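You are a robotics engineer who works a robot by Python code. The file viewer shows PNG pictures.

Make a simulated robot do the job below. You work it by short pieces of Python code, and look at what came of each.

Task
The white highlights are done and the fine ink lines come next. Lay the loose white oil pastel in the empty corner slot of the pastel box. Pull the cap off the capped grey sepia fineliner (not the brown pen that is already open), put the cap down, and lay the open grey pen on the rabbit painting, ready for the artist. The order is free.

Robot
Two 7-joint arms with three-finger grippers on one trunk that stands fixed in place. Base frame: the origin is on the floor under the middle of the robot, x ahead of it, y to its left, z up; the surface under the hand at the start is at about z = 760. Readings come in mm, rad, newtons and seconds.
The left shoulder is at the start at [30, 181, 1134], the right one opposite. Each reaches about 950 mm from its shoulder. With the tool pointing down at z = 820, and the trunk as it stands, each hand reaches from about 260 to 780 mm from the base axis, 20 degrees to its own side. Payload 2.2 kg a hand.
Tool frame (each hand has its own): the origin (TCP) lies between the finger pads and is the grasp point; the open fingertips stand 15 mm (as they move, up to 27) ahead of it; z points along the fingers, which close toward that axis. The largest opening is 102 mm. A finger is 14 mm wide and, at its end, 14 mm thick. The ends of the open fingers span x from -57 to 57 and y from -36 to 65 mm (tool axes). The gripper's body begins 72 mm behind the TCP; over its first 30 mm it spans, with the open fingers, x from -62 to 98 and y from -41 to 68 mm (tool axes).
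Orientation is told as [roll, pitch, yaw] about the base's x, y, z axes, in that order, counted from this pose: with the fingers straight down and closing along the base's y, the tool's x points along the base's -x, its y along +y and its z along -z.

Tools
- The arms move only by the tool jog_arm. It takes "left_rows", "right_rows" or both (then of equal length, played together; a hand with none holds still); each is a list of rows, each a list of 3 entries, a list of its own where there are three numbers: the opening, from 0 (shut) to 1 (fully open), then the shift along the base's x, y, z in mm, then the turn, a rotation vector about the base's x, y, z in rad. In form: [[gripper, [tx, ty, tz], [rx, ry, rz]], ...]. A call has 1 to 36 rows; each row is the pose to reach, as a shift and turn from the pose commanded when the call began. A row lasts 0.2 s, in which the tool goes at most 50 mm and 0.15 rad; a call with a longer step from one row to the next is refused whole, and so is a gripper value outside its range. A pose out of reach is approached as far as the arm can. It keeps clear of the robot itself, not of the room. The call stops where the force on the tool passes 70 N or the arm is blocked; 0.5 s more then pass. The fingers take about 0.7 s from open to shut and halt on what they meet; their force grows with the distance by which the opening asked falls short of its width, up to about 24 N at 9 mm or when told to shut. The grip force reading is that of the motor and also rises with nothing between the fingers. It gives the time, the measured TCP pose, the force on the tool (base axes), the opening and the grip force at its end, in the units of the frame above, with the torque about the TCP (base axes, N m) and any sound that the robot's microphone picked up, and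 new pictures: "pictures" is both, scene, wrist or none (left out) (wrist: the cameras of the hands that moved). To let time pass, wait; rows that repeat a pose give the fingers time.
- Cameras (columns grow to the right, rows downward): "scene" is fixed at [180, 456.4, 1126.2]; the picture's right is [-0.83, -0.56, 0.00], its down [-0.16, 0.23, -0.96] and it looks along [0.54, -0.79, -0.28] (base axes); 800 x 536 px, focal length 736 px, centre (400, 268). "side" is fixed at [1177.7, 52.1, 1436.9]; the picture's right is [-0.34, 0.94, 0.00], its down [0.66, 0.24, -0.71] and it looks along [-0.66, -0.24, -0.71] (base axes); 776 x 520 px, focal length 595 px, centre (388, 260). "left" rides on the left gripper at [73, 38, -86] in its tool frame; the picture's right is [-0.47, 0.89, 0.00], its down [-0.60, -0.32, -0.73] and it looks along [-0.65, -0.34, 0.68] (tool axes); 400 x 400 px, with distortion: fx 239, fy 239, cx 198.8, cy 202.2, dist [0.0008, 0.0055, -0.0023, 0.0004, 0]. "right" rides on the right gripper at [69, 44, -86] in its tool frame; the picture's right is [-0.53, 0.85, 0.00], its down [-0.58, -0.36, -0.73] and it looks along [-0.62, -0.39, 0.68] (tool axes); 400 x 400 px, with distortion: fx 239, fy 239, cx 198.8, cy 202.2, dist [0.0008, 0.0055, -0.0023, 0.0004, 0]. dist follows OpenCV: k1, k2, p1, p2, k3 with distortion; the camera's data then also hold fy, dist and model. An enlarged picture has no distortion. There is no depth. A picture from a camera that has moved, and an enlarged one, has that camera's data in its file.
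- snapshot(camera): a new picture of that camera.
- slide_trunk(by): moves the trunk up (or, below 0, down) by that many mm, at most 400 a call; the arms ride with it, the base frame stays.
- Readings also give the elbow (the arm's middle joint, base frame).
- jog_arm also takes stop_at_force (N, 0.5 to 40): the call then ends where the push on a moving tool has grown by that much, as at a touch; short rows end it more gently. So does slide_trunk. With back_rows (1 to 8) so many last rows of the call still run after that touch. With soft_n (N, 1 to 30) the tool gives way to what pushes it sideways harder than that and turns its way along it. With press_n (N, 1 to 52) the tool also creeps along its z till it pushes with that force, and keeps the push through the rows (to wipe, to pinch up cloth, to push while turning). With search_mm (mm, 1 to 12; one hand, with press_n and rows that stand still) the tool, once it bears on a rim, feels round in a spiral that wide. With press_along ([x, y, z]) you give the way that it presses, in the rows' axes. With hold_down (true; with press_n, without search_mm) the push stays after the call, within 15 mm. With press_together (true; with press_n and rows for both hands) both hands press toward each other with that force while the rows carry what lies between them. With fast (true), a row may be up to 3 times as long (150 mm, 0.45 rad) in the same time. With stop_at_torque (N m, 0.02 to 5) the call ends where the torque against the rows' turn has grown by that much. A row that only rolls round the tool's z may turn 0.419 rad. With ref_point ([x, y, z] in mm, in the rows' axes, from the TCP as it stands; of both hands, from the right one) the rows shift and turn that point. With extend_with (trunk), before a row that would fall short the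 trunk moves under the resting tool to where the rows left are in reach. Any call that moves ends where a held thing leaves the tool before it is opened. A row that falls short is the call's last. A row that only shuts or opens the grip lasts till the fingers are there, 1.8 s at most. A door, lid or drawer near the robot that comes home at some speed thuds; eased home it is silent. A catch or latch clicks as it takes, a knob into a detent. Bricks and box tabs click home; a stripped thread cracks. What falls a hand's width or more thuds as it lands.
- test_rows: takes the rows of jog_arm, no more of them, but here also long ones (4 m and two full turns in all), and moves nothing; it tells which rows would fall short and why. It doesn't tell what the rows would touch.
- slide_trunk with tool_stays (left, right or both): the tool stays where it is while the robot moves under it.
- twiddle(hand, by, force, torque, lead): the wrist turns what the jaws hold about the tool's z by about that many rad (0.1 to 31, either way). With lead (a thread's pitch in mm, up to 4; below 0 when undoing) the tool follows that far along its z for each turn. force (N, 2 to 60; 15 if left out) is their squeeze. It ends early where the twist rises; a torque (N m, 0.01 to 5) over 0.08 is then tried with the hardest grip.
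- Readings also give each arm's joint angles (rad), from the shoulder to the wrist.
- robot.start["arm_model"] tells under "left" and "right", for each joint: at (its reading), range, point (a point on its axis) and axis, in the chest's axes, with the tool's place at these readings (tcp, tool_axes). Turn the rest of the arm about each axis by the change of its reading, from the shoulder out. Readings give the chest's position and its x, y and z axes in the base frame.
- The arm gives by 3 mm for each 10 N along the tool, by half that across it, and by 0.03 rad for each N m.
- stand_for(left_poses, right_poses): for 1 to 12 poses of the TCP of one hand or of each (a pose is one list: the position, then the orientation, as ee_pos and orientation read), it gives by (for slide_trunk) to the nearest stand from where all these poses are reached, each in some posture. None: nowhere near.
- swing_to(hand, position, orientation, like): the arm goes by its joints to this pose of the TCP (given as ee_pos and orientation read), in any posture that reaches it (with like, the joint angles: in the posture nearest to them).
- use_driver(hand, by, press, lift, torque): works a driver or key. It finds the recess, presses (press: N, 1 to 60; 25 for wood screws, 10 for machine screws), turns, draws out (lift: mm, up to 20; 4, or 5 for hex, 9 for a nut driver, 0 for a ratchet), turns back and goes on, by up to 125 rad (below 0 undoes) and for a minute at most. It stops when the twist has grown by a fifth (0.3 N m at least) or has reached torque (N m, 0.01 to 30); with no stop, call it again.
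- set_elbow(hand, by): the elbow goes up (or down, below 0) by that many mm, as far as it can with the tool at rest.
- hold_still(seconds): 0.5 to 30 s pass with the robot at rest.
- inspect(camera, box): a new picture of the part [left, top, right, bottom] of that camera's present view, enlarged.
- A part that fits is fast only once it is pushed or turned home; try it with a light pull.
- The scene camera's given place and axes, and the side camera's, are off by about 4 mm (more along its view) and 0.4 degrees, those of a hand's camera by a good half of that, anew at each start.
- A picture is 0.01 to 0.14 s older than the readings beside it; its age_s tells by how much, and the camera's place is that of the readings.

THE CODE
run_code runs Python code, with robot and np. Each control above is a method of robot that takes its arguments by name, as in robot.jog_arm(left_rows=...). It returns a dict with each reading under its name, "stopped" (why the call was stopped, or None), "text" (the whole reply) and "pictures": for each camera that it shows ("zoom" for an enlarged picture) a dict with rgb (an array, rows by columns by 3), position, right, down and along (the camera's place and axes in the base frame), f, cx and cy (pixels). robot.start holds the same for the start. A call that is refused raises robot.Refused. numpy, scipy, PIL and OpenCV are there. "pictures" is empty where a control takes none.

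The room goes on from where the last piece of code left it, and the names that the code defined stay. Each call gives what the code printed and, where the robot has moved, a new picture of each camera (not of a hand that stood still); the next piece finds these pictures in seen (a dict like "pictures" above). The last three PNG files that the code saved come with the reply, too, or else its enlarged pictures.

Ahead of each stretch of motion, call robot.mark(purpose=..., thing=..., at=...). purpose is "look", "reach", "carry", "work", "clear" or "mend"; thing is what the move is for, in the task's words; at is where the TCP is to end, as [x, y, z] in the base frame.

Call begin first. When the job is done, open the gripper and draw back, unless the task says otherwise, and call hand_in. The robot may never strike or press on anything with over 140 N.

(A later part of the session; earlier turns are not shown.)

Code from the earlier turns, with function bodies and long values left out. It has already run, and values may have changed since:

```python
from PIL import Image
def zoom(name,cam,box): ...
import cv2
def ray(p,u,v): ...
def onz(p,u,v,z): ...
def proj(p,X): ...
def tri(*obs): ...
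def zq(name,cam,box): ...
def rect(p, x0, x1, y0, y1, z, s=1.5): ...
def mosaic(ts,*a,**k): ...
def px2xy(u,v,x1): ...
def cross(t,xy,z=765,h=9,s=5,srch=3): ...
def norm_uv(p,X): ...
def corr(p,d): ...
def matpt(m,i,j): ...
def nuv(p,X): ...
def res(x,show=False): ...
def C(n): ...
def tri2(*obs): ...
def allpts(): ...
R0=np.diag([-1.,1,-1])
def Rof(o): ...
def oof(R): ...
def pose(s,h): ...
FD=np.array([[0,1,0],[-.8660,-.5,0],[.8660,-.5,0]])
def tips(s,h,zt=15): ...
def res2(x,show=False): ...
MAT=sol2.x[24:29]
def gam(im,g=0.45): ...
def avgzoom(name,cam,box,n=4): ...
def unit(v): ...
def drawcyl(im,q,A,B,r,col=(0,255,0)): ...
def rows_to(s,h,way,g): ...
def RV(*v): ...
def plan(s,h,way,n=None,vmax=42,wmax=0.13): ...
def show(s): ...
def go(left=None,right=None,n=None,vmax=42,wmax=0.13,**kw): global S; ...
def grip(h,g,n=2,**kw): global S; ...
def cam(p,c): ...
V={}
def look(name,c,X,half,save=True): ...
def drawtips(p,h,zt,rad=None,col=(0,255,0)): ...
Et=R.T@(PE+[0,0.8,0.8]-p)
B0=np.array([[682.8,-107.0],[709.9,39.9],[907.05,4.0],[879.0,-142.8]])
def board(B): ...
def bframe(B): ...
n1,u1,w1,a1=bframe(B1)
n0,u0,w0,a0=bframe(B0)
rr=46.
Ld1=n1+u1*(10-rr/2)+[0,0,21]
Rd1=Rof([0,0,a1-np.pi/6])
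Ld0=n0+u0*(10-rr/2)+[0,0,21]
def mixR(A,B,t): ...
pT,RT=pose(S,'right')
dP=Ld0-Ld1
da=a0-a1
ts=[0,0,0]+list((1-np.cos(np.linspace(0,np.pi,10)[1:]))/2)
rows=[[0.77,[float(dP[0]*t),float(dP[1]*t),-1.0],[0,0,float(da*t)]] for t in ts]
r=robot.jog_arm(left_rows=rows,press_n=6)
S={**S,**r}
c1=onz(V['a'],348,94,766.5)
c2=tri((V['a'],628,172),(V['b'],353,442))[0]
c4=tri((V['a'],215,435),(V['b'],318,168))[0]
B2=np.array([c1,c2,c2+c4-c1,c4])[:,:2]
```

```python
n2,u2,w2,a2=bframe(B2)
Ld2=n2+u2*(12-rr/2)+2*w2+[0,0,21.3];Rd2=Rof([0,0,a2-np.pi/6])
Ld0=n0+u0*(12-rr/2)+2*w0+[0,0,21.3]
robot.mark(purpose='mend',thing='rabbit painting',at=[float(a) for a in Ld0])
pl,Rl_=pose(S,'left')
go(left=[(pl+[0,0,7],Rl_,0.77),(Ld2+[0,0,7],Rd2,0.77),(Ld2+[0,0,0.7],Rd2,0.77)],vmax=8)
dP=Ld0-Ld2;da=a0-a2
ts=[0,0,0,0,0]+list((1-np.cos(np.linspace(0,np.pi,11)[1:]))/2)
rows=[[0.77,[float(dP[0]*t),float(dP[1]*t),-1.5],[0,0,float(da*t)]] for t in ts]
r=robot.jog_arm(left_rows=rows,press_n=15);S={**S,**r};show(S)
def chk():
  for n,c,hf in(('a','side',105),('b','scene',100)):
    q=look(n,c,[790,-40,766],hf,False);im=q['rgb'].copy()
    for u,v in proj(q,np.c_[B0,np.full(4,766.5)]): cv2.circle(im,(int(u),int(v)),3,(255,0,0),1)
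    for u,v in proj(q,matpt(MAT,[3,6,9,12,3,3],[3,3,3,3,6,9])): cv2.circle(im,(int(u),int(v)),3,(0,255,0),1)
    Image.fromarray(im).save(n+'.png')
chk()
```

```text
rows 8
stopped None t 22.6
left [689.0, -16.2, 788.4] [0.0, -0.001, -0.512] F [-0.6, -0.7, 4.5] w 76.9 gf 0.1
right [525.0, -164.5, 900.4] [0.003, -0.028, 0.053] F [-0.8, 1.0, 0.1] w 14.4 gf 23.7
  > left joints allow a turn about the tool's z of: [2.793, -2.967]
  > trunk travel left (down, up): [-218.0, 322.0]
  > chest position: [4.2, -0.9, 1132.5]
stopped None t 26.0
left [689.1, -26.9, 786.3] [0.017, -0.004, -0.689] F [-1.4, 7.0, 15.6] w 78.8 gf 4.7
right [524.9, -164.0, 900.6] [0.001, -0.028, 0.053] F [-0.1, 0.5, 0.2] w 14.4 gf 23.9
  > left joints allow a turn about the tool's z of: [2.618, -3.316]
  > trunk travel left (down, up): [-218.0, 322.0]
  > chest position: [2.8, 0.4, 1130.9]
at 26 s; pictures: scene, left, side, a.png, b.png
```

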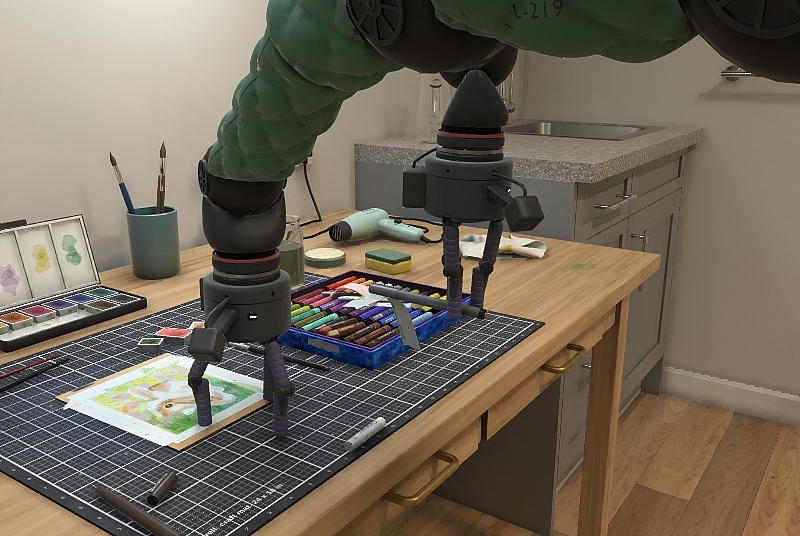

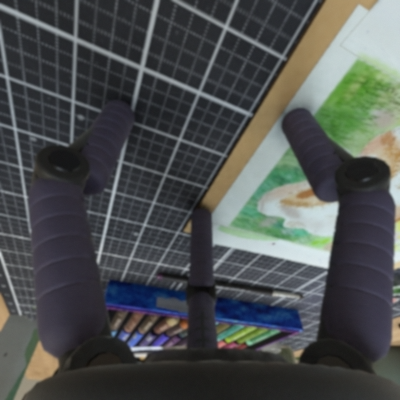

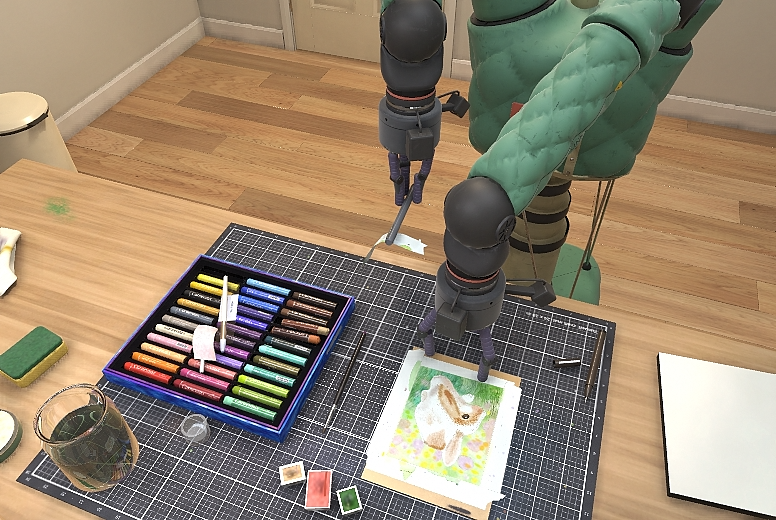

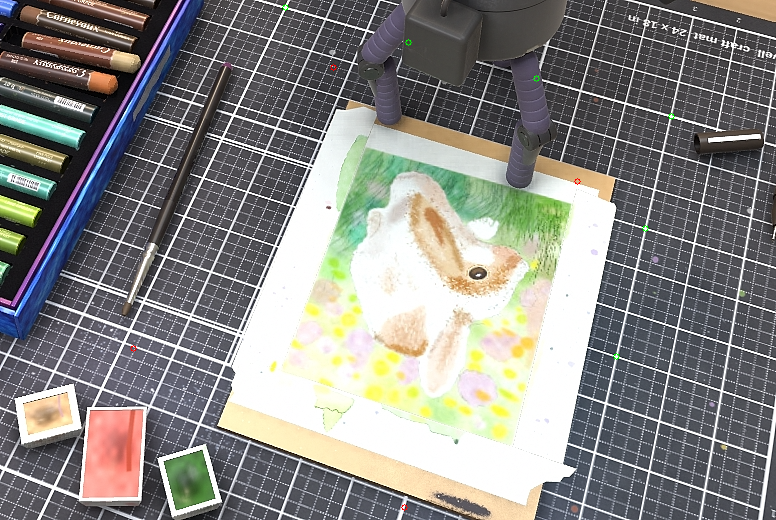

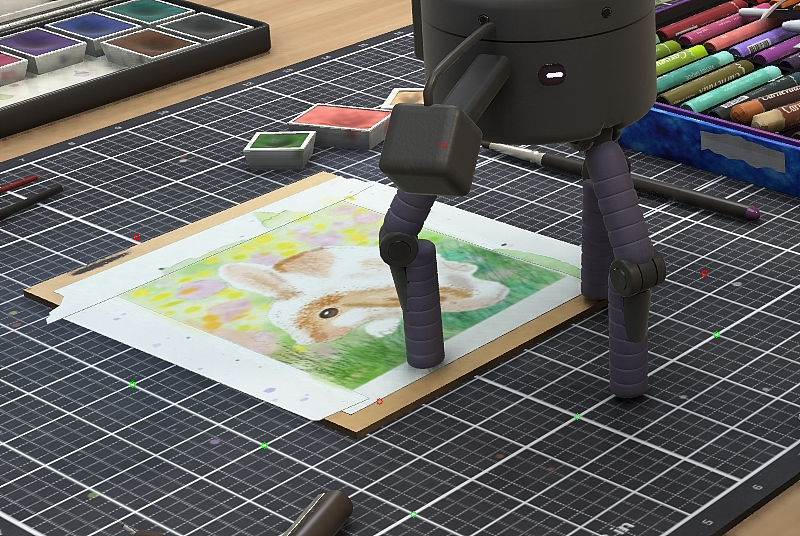

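```python
c1=onz(V['a'],347,101,766.5);c2=tri((V['a'],615,177),(V['b'],356,432))[0];c4=tri((V['a'],220,426),(V['b'],327,172))[0];c3=onz(V['b'],24,289,766.3)
B3=np.array([c1,c2,c3,c4])[:,:2];print(B3,board(B3),board(B3)[0]-board(B0)[0])
n3,u3,w3,a3=bframe(B3)
F3t=FD[2]*15.5+[0,0,26]
for lean in (0.8,0.9,1.0):
    Rp=RV(0,0,-0.1)@RV(0,-lean,0)@Rof([0,0,-np.pi/6])
    zc=763.2+7*np.sin(lean)
    Fa=np.r_[B3[2],zc]-10*u3+13*w3; Fb=np.r_[B0[2],zc]-10*u0+8*w0
    Pa=Fa-Rp@F3t;Pb=Fb-Rp@F3t
    pl,Rl_=pose(S,'left')
    print(lean,Pa,Pb,robot.test_rows(left_rows=rows_to(S,'left',[(pl+[0,0,35],Rl_),(Pa+[-30,0,40],Rp),(Pa,Rp),(Pb,Rp)],0.15))['text'])
```

```text
[[702.15 -92.53]
 [700.2   58.16]
 [900.66  59.78]
 [899.7  -89.39]] (array([800.68, -15.99]), np.float64(0.6868447193487969)) [ 5.99 35.48]
0.8 [882.69  73.45 797.45] [890.83  14.45 797.45] left hand would fall short: row 4 (row 4: the arm is stretched; short by 19.0 mm and 0.0 rad; the last pose is in reach with the trunk moved by -50.0 mm; with extend_with the robot looks for a place from which the rows are in reach)
0.9 [879.83  73.74 796.99] [887.97  14.74 796.99] every row is in reach
1.0 [877.07  74.01 796.18] [885.21  15.01 796.18] every row is in reach
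at 26 s; pictures: scene, side
```

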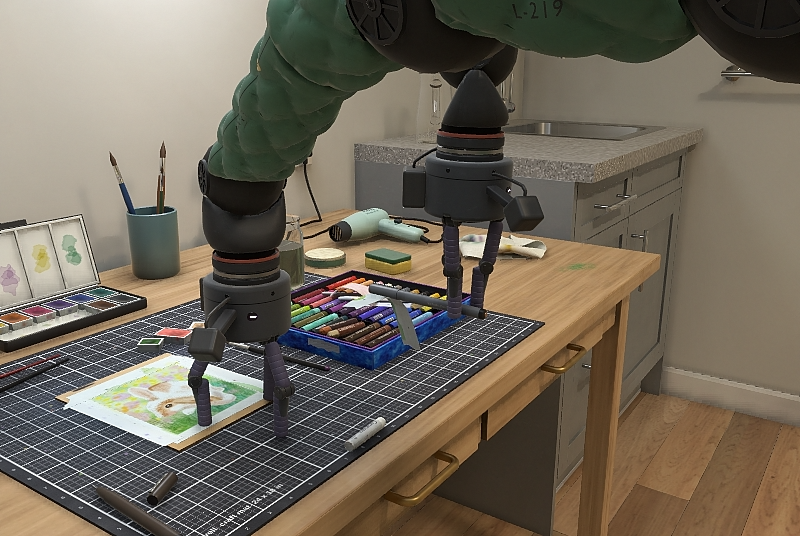

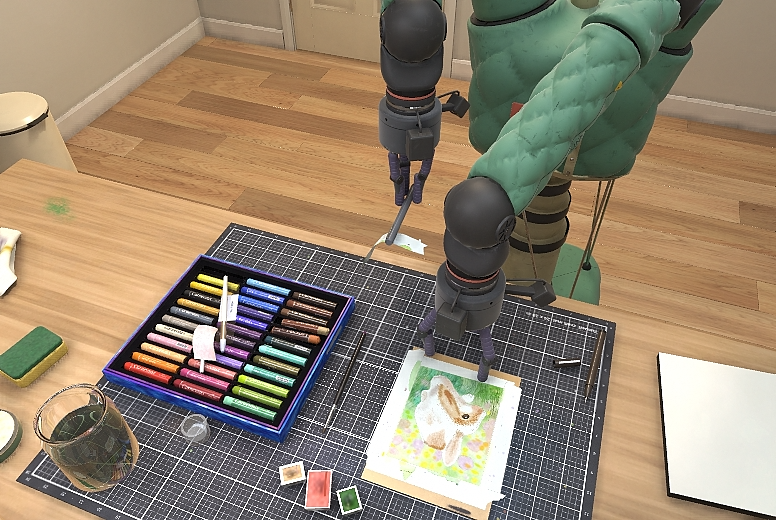

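```python
lean=0.95
Rp=RV(0,0,-0.1)@RV(0,-lean,0)@Rof([0,0,-np.pi/6]);zc=763.2+7*np.sin(lean)
Fa=np.r_[B3[2],zc]-8*u3+14*w3; Fb=np.r_[B0[2],zc]-8*u0+8*w0
Pa=Fa-Rp@F3t;Pb=Fb-Rp@F3t
robot.mark(purpose='mend',thing='rabbit painting',at=[float(a) for a in Pb])
pl,Rl_=pose(S,'left')
go(left=[(pl+[0,4,30],Rl_,0.77),(Pa+[-35,-5,55],mixR(Rl_,Rp,0.9),0.15),(Pa+[0,4,16],Rp,0.15)],vmax=32)
print(Pa)
for n,c,hf in(('a','scene',45),('b','left',70)):
    q=look(n,c,Fa,hf,False);Image.fromarray(drawtips(q,'left',27)).save(n+'.png')
```

```text
rows 12
stopped None t 29.0
left [877.1, 76.3, 805.0] [0.597, -0.763, -0.898] F [0.4, 0.0, 0.6] w 13.0 gf 0.0
right [525.2, -164.1, 900.4] [0.001, -0.028, 0.053] F [-1.1, 1.1, -0.4] w 14.4 gf 23.8
  > left joints allow a turn about the tool's z of: [4.189, -3.142]
  > trunk travel left (down, up): [-218.0, 322.0]
  > chest position: [4.4, -0.1, 1133.0]
[880.42  74.9  796.63]
at 29 s; pictures: scene, left, side, a.png, b.png
```

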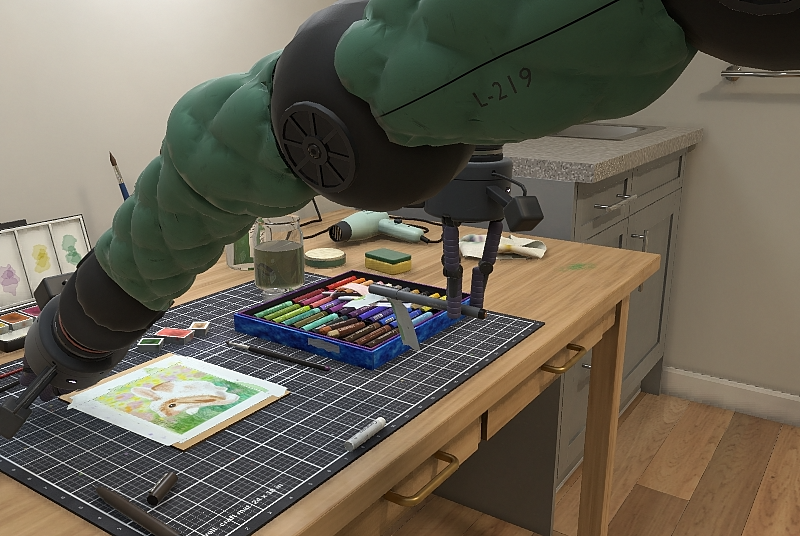

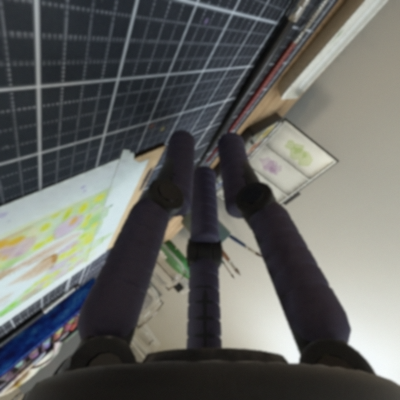

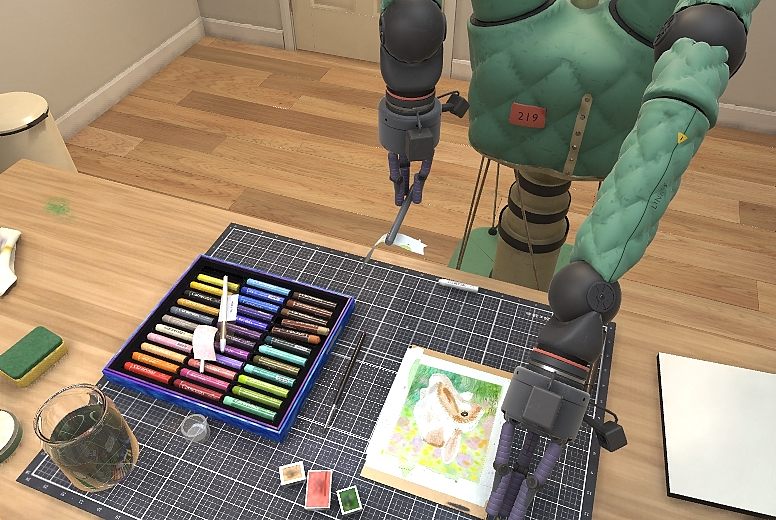

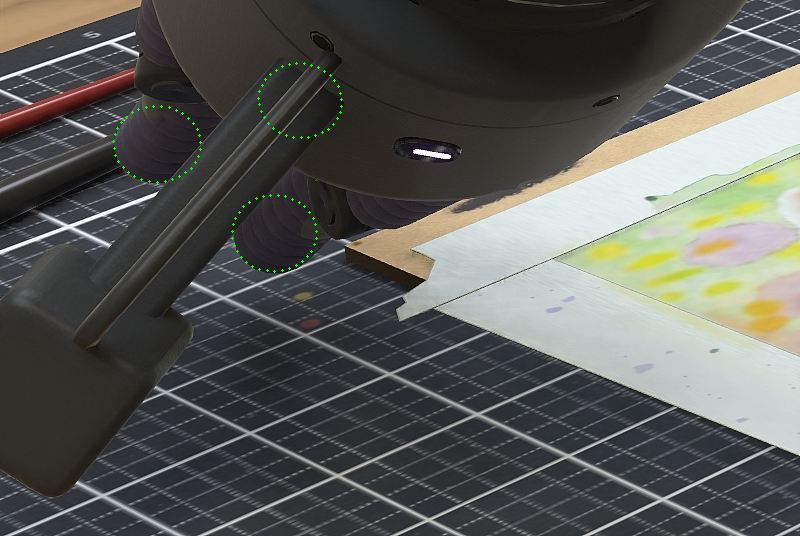

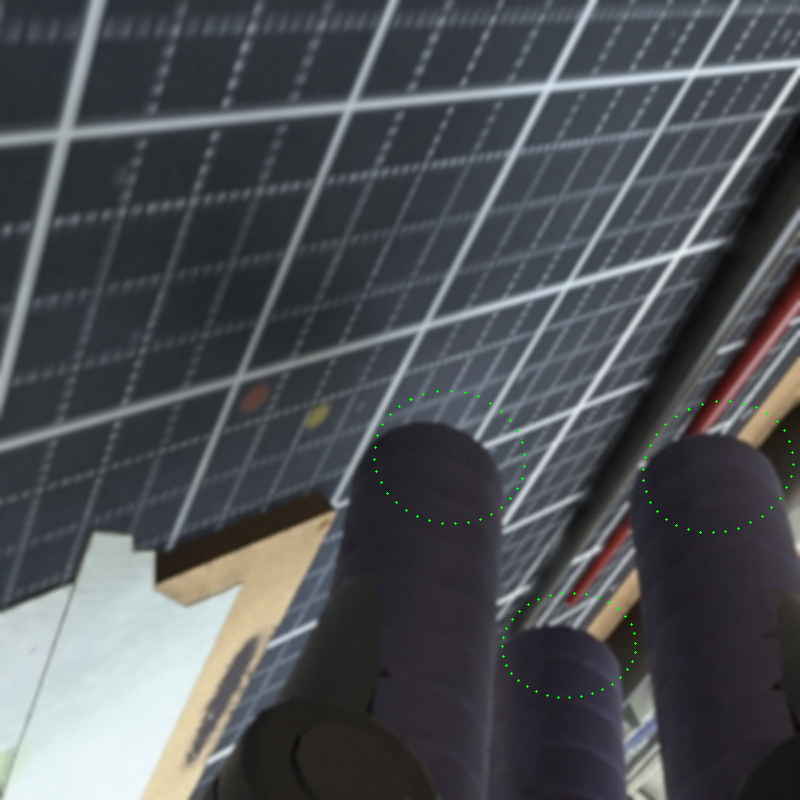

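```python
F3t=FD[2]*14.5+[0,0,24.5];Pa=Fa-Rp@F3t;Pb=Fb-Rp@F3t;print(Pa,Pb)
go(left=[(Pa+[0,0,-4],Rp,0.15)],vmax=2.5,stop_at_force=2.5)
q=look('a','scene',Fa,45)
```

```text
[881.05  74.84 794.94] [889.18  14.45 794.94]
rows 8
stopped stopped in row 7 (left hand): the force on the tool changed by as much as was asked; the commanded pose now lies on the row's line, as far along as the tool got t 30.8
left [878.8, 74.4, 796.2] [0.609, -0.773, -0.89] F [1.2, 0.8, -0.2] w 12.7 gf 0.1
right [525.6, -164.3, 900.2] [0.001, -0.028, 0.053] F [0.1, -0.4, -0.2] w 14.4 gf 24.1
  > left joints allow a turn about the tool's z of: [4.363, -3.142]
  > trunk travel left (down, up): [-218.0, 322.0]
  > chest position: [4.5, -0.2, 1132.9]
  > stopped in row 7 (left hand): the force on the tool changed by as much as was asked; the commanded pose now lies on the row's line, as far along as the tool got
at 31 s; pictures: scene, left, side, a.png
```

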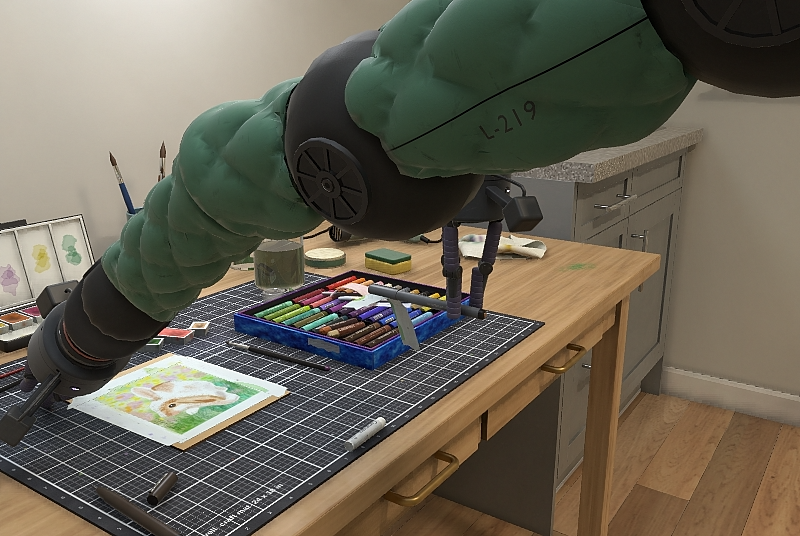

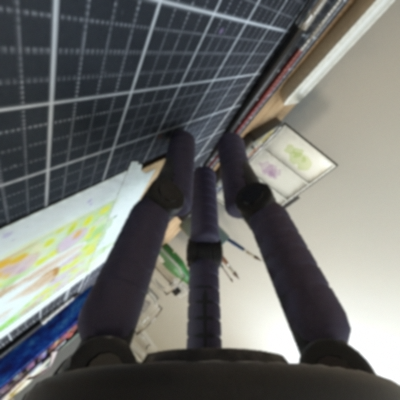

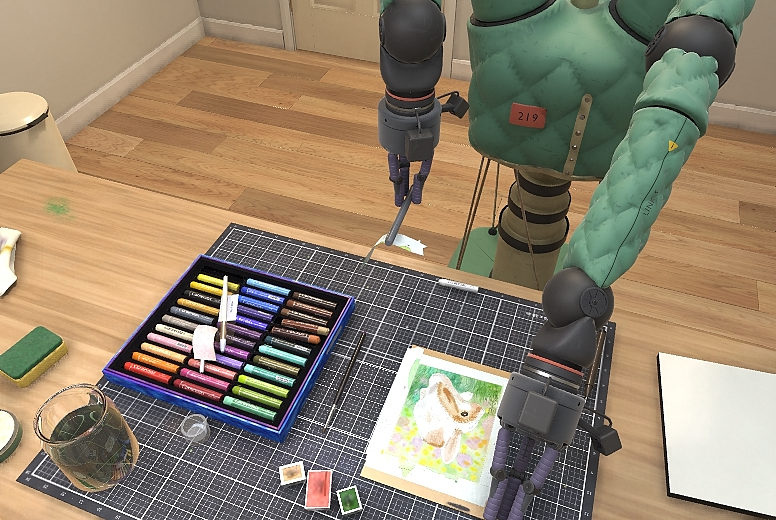

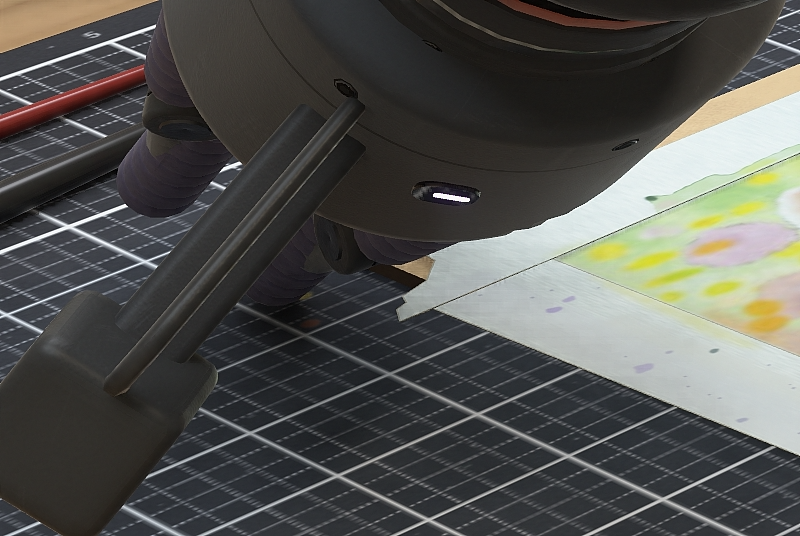

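```python
pl,Rl_=pose(S,'left');zpush=pl[2]
go(left=[(pl+[5,-35,0],Rl_,0.15)],vmax=5,stop_at_force=8)
chk();look('c','left',pose(S,'left')[0]+Rp@F3t,70)
```

```text
rows 9
stopped None t 33.8
left [884.1, 39.7, 796.1] [0.608, -0.78, -0.881] F [0.5, 0.3, -0.2] w 13.0 gf 0.0
right [525.4, -164.3, 900.2] [0.001, -0.028, 0.053] F [0.0, 0.2, -0.3] w 14.4 gf 24.0
  > left joints allow a turn about the tool's z of: [4.014, -2.967]
  > trunk travel left (down, up): [-218.0, 322.0]
  > chest position: [4.5, -0.4, 1133.0]
at 34 s; pictures: scene, left, side, a.png, b.png, c.png
```

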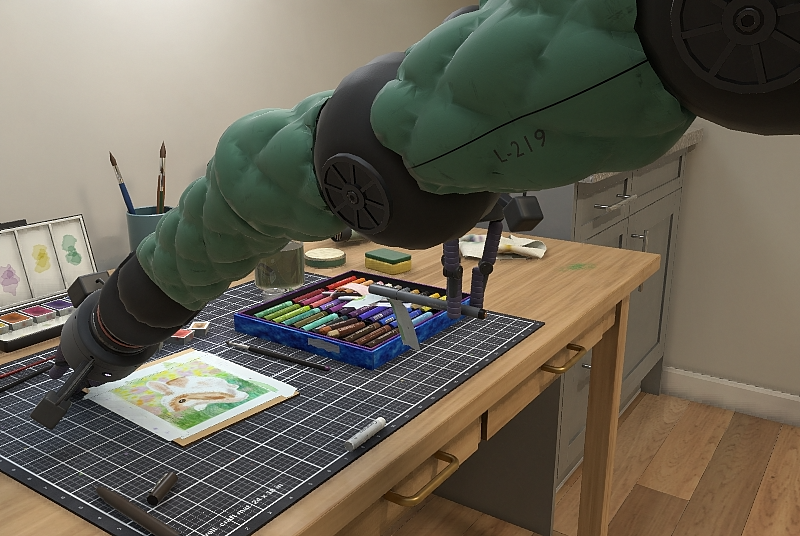

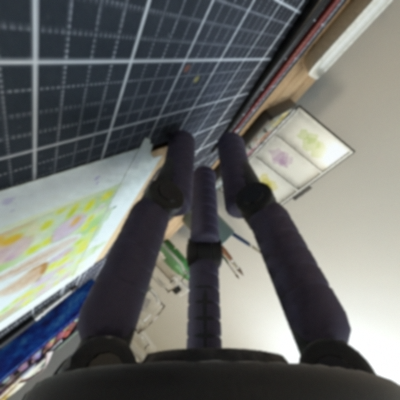

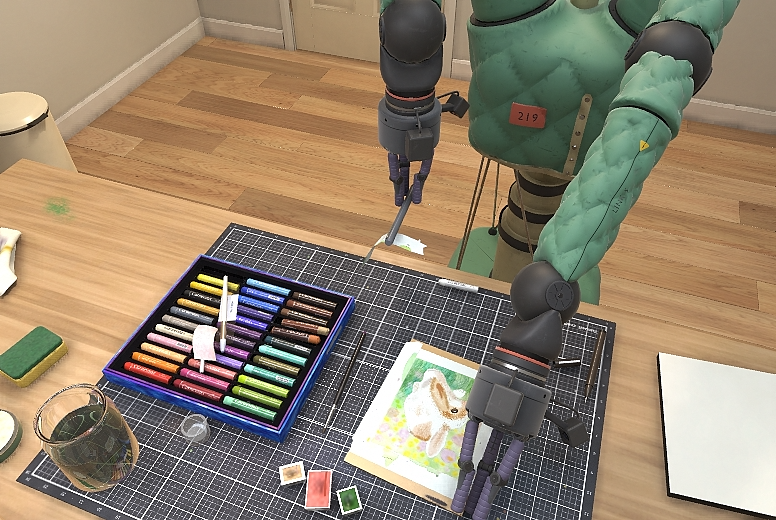

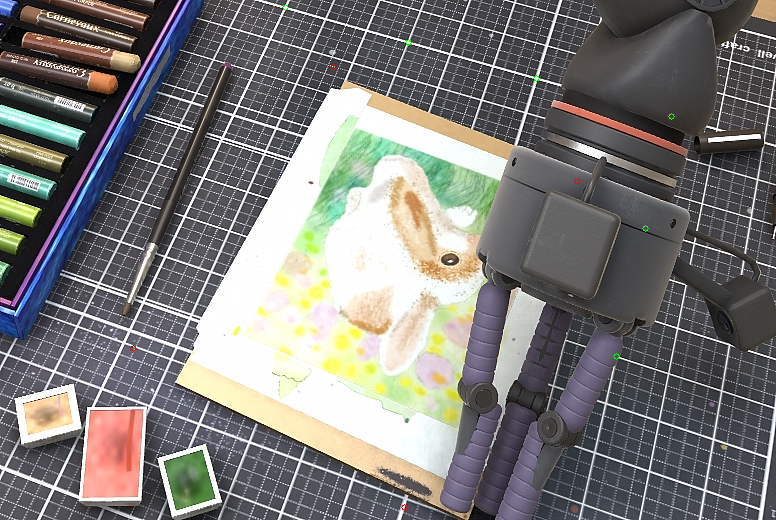

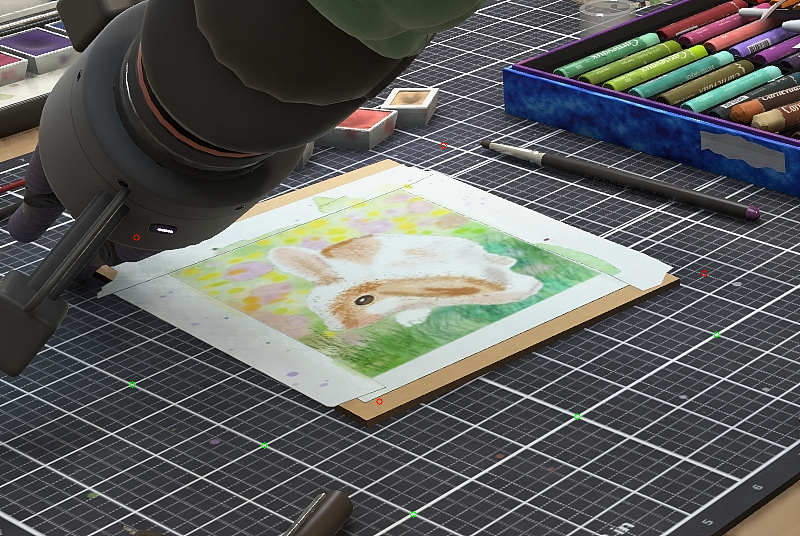

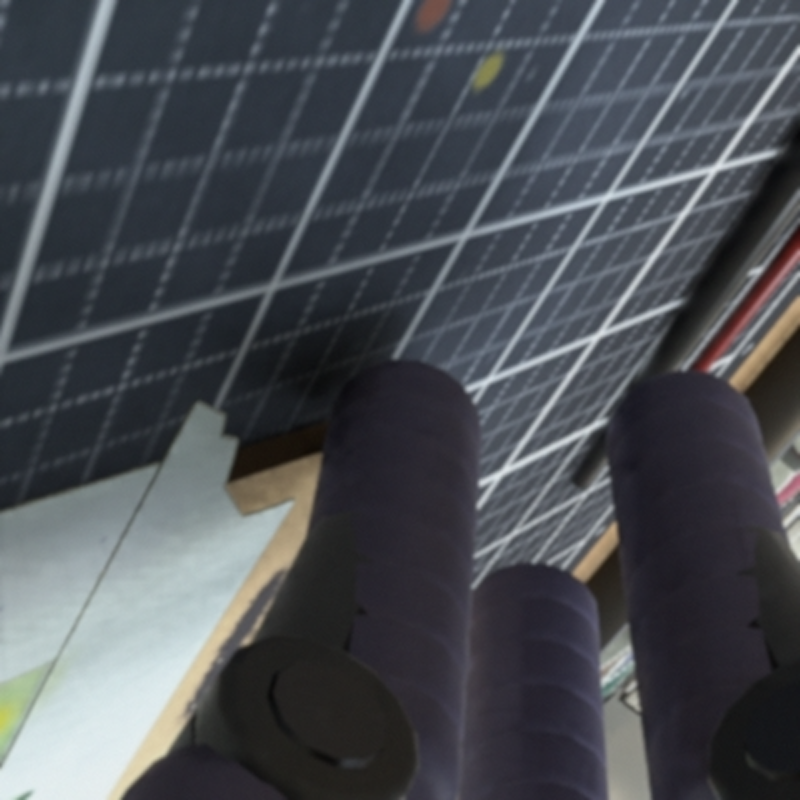

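```python
pl,Rl_=pose(S,'left')
go(left=[(pl+[3,-22,0],Rl_,0.15)],vmax=5,stop_at_force=8)
chk()
```

```text
rows 7
stopped None t 35.8
left [886.9, 17.2, 795.9] [0.608, -0.78, -0.881] F [0.2, 1.4, 0.9] w 13.0 gf 0.1
right [525.4, -164.4, 900.2] [0.001, -0.028, 0.053] F [-0.3, -0.5, 0.1] w 14.4 gf 24.1
  > left joints allow a turn about the tool's z of: [3.84, -2.967]
  > trunk travel left (down, up): [-218.0, 322.0]
  > chest position: [4.4, -0.4, 1133.0]
at 36 s; pictures: scene, left, side, a.png, b.png
```

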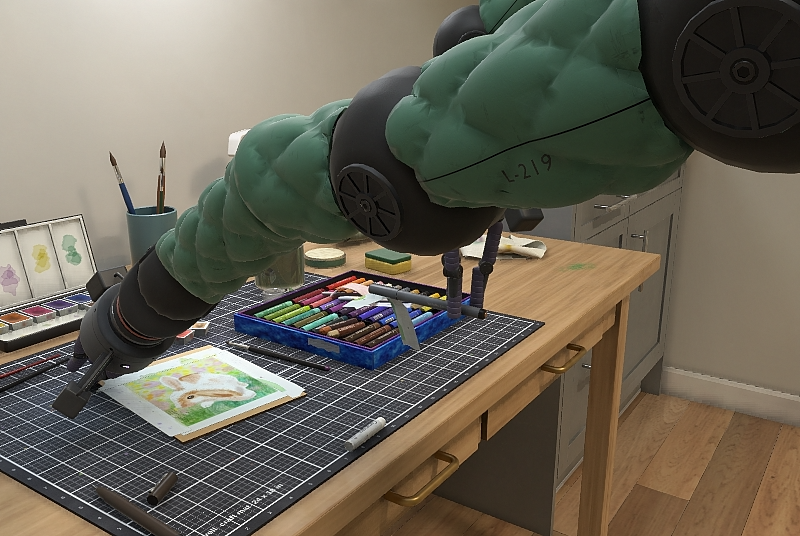

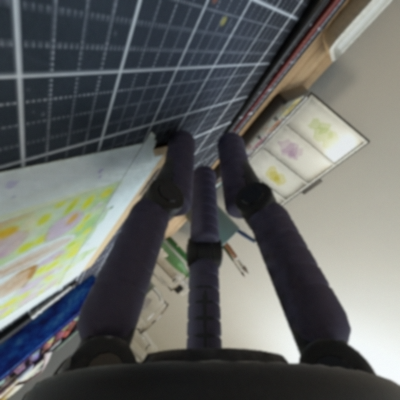

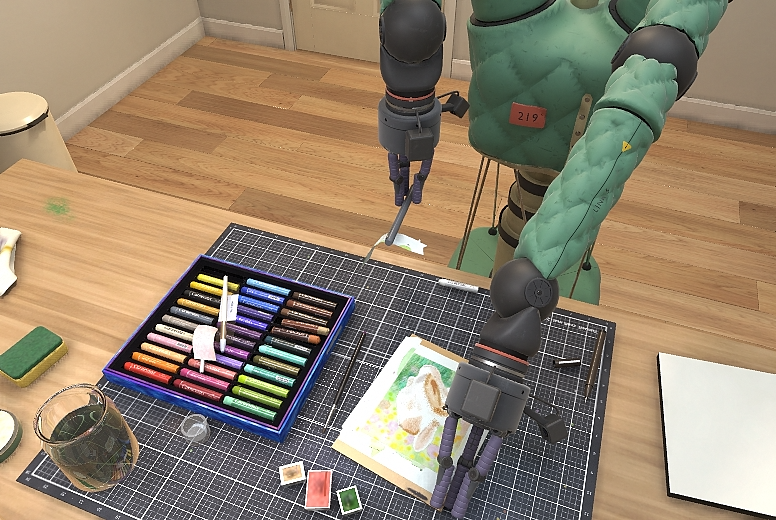

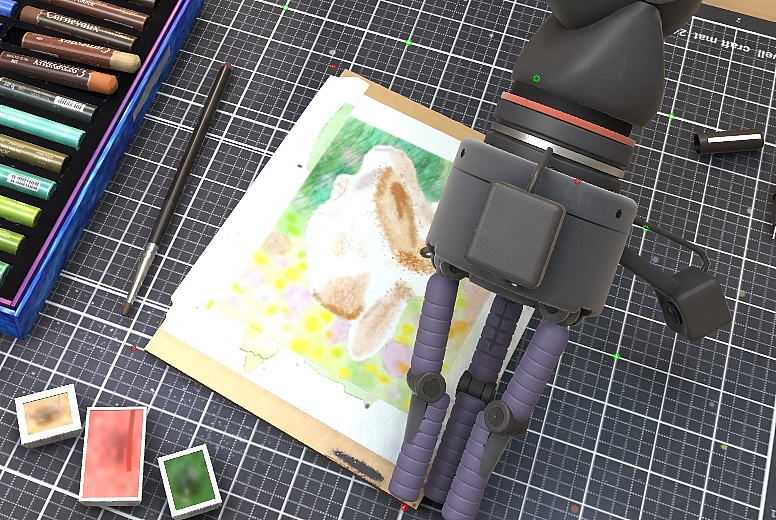

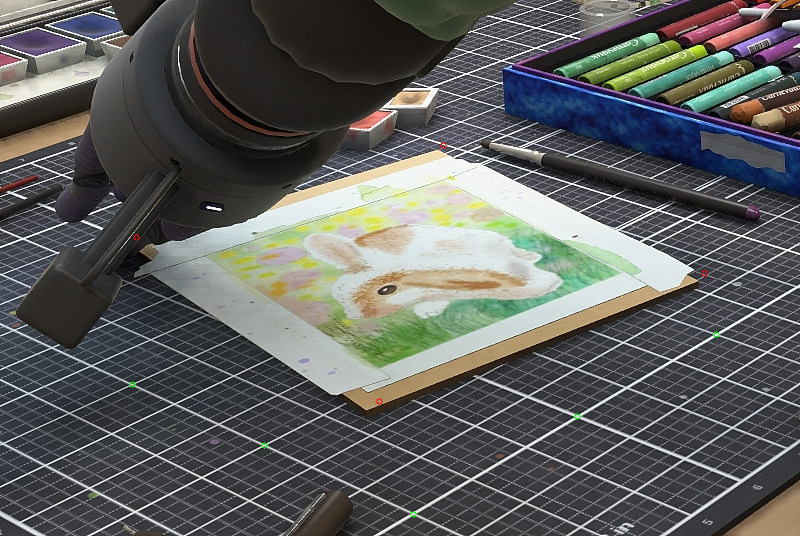

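```python
c1=tri((V['a'],345,69),(V['b'],698,279))[0];c2=onz(V['b'],364,410,766.5);c4=tri((V['a'],146,348),(V['b'],439,151))[0]
B4=np.array([c1,c2,c2+c4-c1,c4])[:,:2];print(B4,board(B4),board(B4)[0]-board(B0)[0])
n4,u4,w4,a4=bframe(B4);off=n4-n0;print(off)
sp=C('side_pen')
for nm,uv in(('long far',(95,324)),('long near',(124,284)),('short far',(456,474)),('short near',(469,438))): print(nm,onz(sp,*uv,767))
Rlay=Rof([0,-0.029,0.053+(a4-a0)]);Play=np.array([622.2,-26.3,792.2])+off
print('hanging end at final pose',Play+Rlay@[-90.56,-40.07,98.32],Play+Rlay@[-66,-34.48,98.45],'short',Play+Rlay@[-108.3,55.75,26.9],Play+Rlay@[-90,55.74,26])
Rh=RV(0,0,0.15)@RV(-0.87,0,0)@R0
F1t=FD[0]*20.5+[0,0,25.7]
att=Play+Rlay@[-89,5.3,26.5];print('att',att)
Fp=np.r_[(att+27*w4)[:2],767+7*np.sin(0.87)];Ph=Fp-Rh@F1t;print(Fp,Ph)
pl,Rl_=pose(S,'left');pr,Rr=pose(S,'right')
print(robot.test_rows(left_rows=rows_to(S,'left',[(pl+[-5,10,25],Rl_),(Ph+[0,60,60],Rh),(Ph+[0,60,60],Rh),(Ph,Rh),(Ph,Rh)],0.25),
 right_rows=rows_to(S,'right',[(pr,Rr),(Play+[-8,-45,85],Rlay),(Play,Rlay),(Play,Rlay),(Play+[0,-12,15],Rlay)],0.0))['text'])
```

```text
[[ 681.33 -100.88]
 [ 709.82   46.93]
 [ 904.81   10.42]
 [ 876.32 -137.38]] (array([793.07, -45.23]), np.float64(-10.604676371217263)) [-1.62  6.25]
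[-0.77  6.58  0.  ]
long far [ 708.87 -107.54  767.  ]
long near [ 687.54 -103.47  767.  ]
short far [726.22  33.02 767.  ]
short near [709.99  33.99 767.  ]
hanging end at final pose [716.62 -55.25 696.55] [691.84 -50.85 695.71] short [727.65  41.22 768.45] [709.35  40.32 768.82]
att [710.8  -10.11 768.29]
[715.77  16.43 772.35] [714.81  22.79 804.59]
every row is in reach
at 36 s; pictures: scene, side
```

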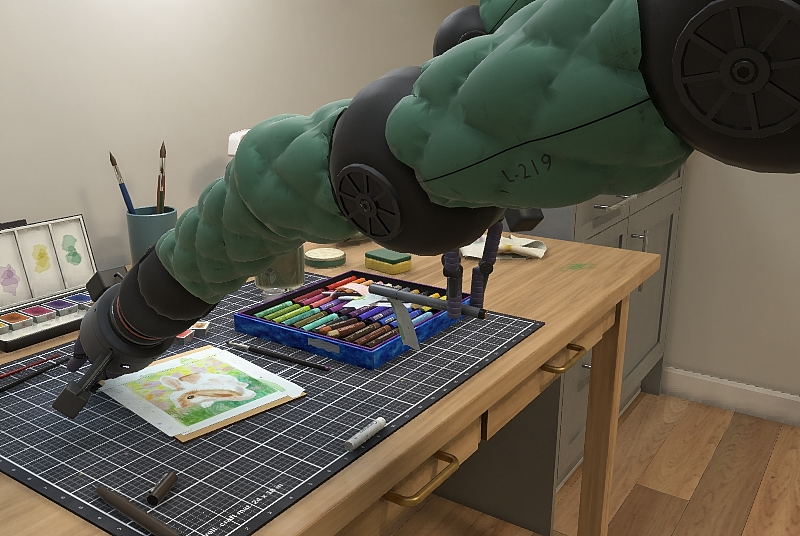

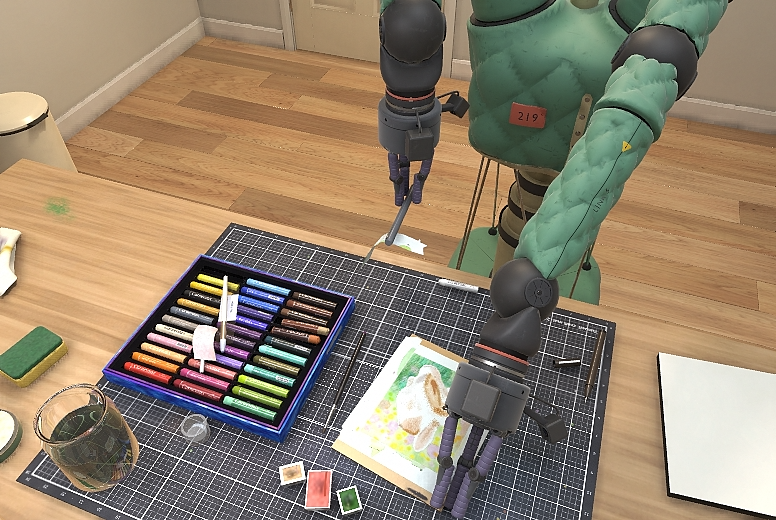

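```python
robot.mark(purpose='mend',thing='masking tape of the rabbit painting',at=[float(a) for a in Play])
pl,Rl_=pose(S,'left');pr,Rr=pose(S,'right')
td=np.array([-6.8,-45.5,70.9])
go(left=[(pl+[-3,10,14],Rl_,0.15),(pl+[-45,50,60],mixR(Rl_,Rh,0.25),0.25),(Ph+[0,75,55],Rh,0.25)],
   right=[(Play+td+[0,0,14],Rlay,0.0)],vmax=28)
p,R=pose(S,'right')
look('b','scene',p+R@Et+[-15,-10,-35],60)
look('c','side',p+R@Et+[-15,-10,-35],60)
```

```text
rows 15
stopped None t 40.0
left [713.3, 97.7, 858.8] [-0.864, -0.001, 0.148] F [-0.5, 0.2, 0.0] w 23.1 gf 0.0
right [615.9, -63.4, 876.5] [0.001, -0.028, 0.053] F [-0.2, 0.3, 0.1] w 14.4 gf 23.4
  > left joints allow a turn about the tool's z of: [2.443, -3.316]
  > right joints allow a turn about the tool's z of: [2.443, -3.491]
  > trunk travel left (down, up): [-218.0, 322.0]
  > chest position: [3.7, 0.8, 1131.8]
at 40 s; pictures: scene, right, left, side, b.png, c.png
```

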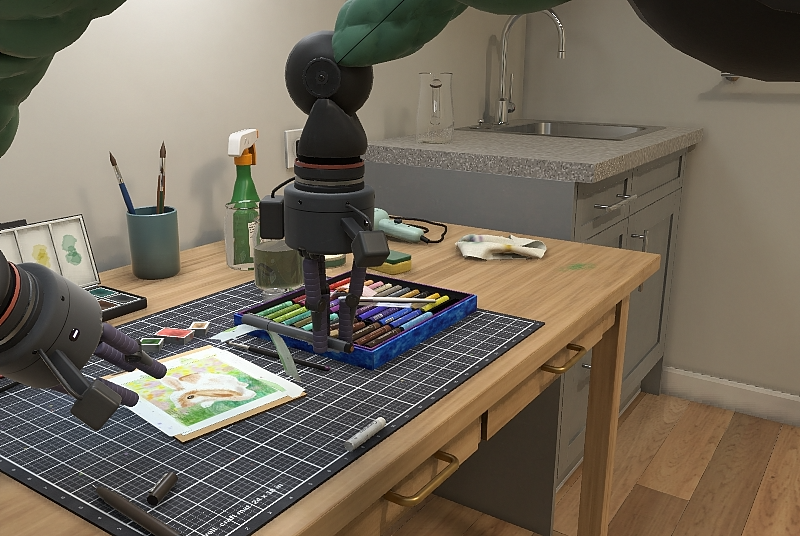

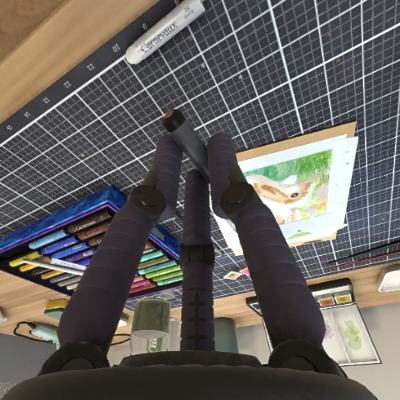

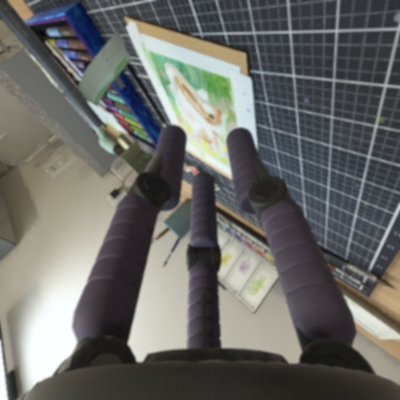

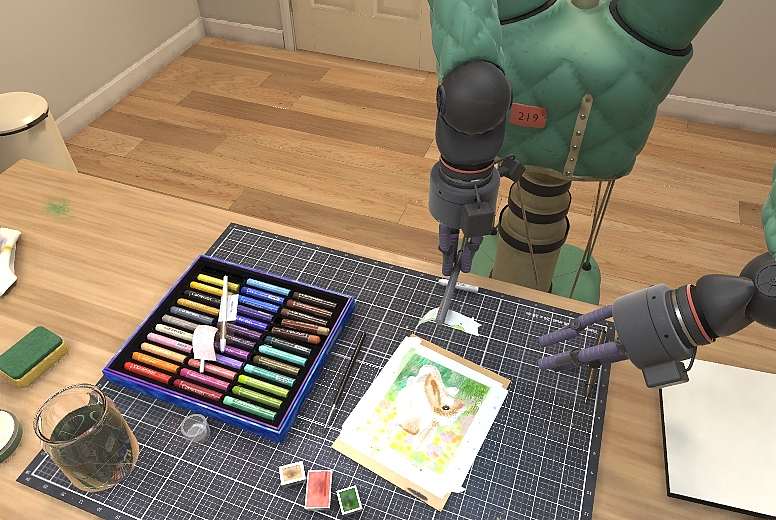

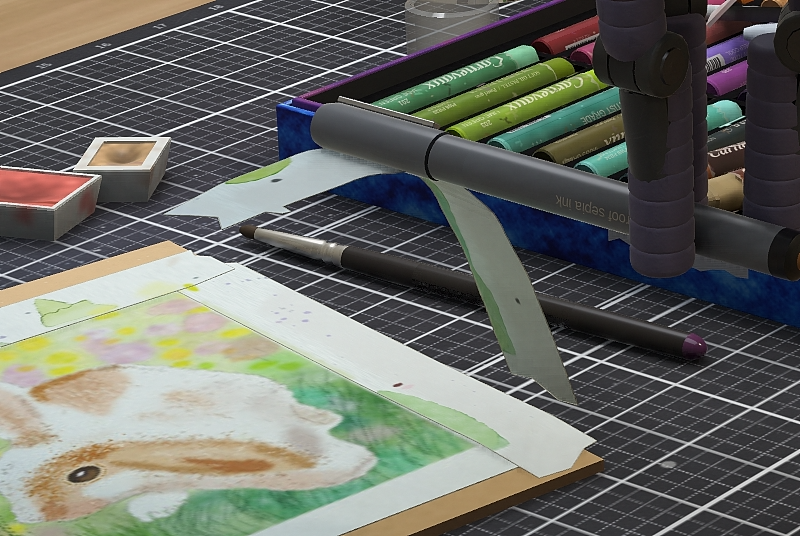

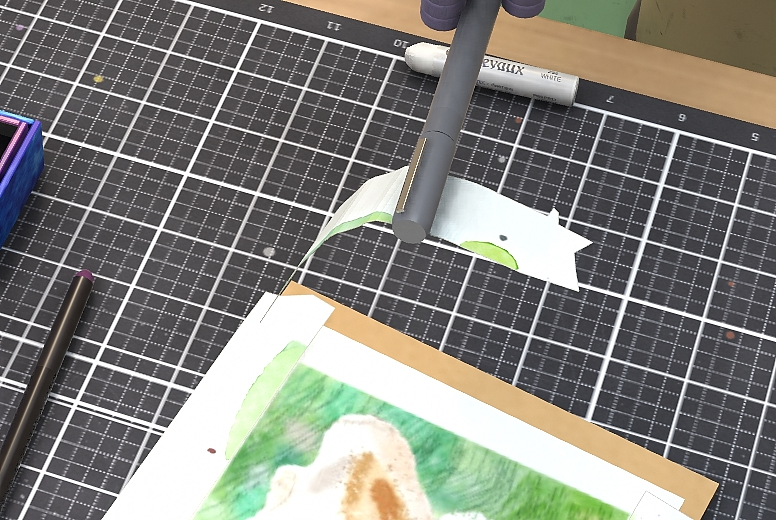

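```python
e1=tri((V['b'],511,373),(V['c'],260,322));e2=tri((V['b'],576,404),(V['c'],293,274));print(e1,e2)
endc=(e1[0]+e2[0])/2;p,R=pose(S,'right')
tdp=p+(np.array([697.4,-98.5,767])-endc);print(tdp,Play+td)
H=tdp[2]-Play[2];reach0=89.5-np.linalg.norm((tdp-Play)[:2]);c0=np.hypot(H,reach0);print(H,reach0,c0)
dirn=unit(np.r_[(tdp-Play)[:2],0])
way=[]
for h in (H,H*0.9,H*0.75,H*0.6,H*0.4,H*0.2,1.0):
    c=89.5-(89.5-c0)*(h/H)**2+0.7*np.sin(np.pi*h/H)
    way.append((Play+dirn*(89.5-np.sqrt(c*c-h*h))+[0,0,h],Rlay,0.0))
print(np.array([w[0] for w in way]))
assert np.linalg.norm(tdp-Play-td)<10
go(right=way,vmax=8)
look('a','scene',att+[0,-15,0],60);look('b','side',att+[0,-15,0],60);look('c','left',att+[0,-15,0],80)
```

```text
(array([ 710.97, -101.39,  781.3 ]), array([0.07, 0.07])) (array([687.73, -98.6 , 779.67]), array([0.5, 0.5]))
[613.95 -61.91 863.02] [614.63 -65.22 863.1 ]
70.81556466239181 46.66143272045211 84.80644729015992
[[613.95 -61.91 863.02]
 [615.86 -51.12 855.93]
 [617.91 -39.56 845.31]
 [619.35 -31.44 834.69]
 [620.61 -24.34 820.53]
 [621.27 -20.61 806.36]
 [621.43 -19.7  793.2 ]]
rows 15
stopped None t 43.2
left [713.2, 98.3, 860.7] [-0.864, -0.003, 0.148] F [0.2, 0.4, -0.3] w 23.1 gf 0.0
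right [620.4, -22.3, 793.6] [-0.004, -0.029, 0.047] F [0.4, -0.1, 0.2] w 14.4 gf 23.4
  > right joints allow a turn about the tool's z of: [2.443, -3.491]
  > trunk travel left (down, up): [-218.0, 322.0]
  > chest position: [3.6, 1.0, 1131.9]
at 43 s; pictures: scene, right, side, a.png, b.png, c.png
```

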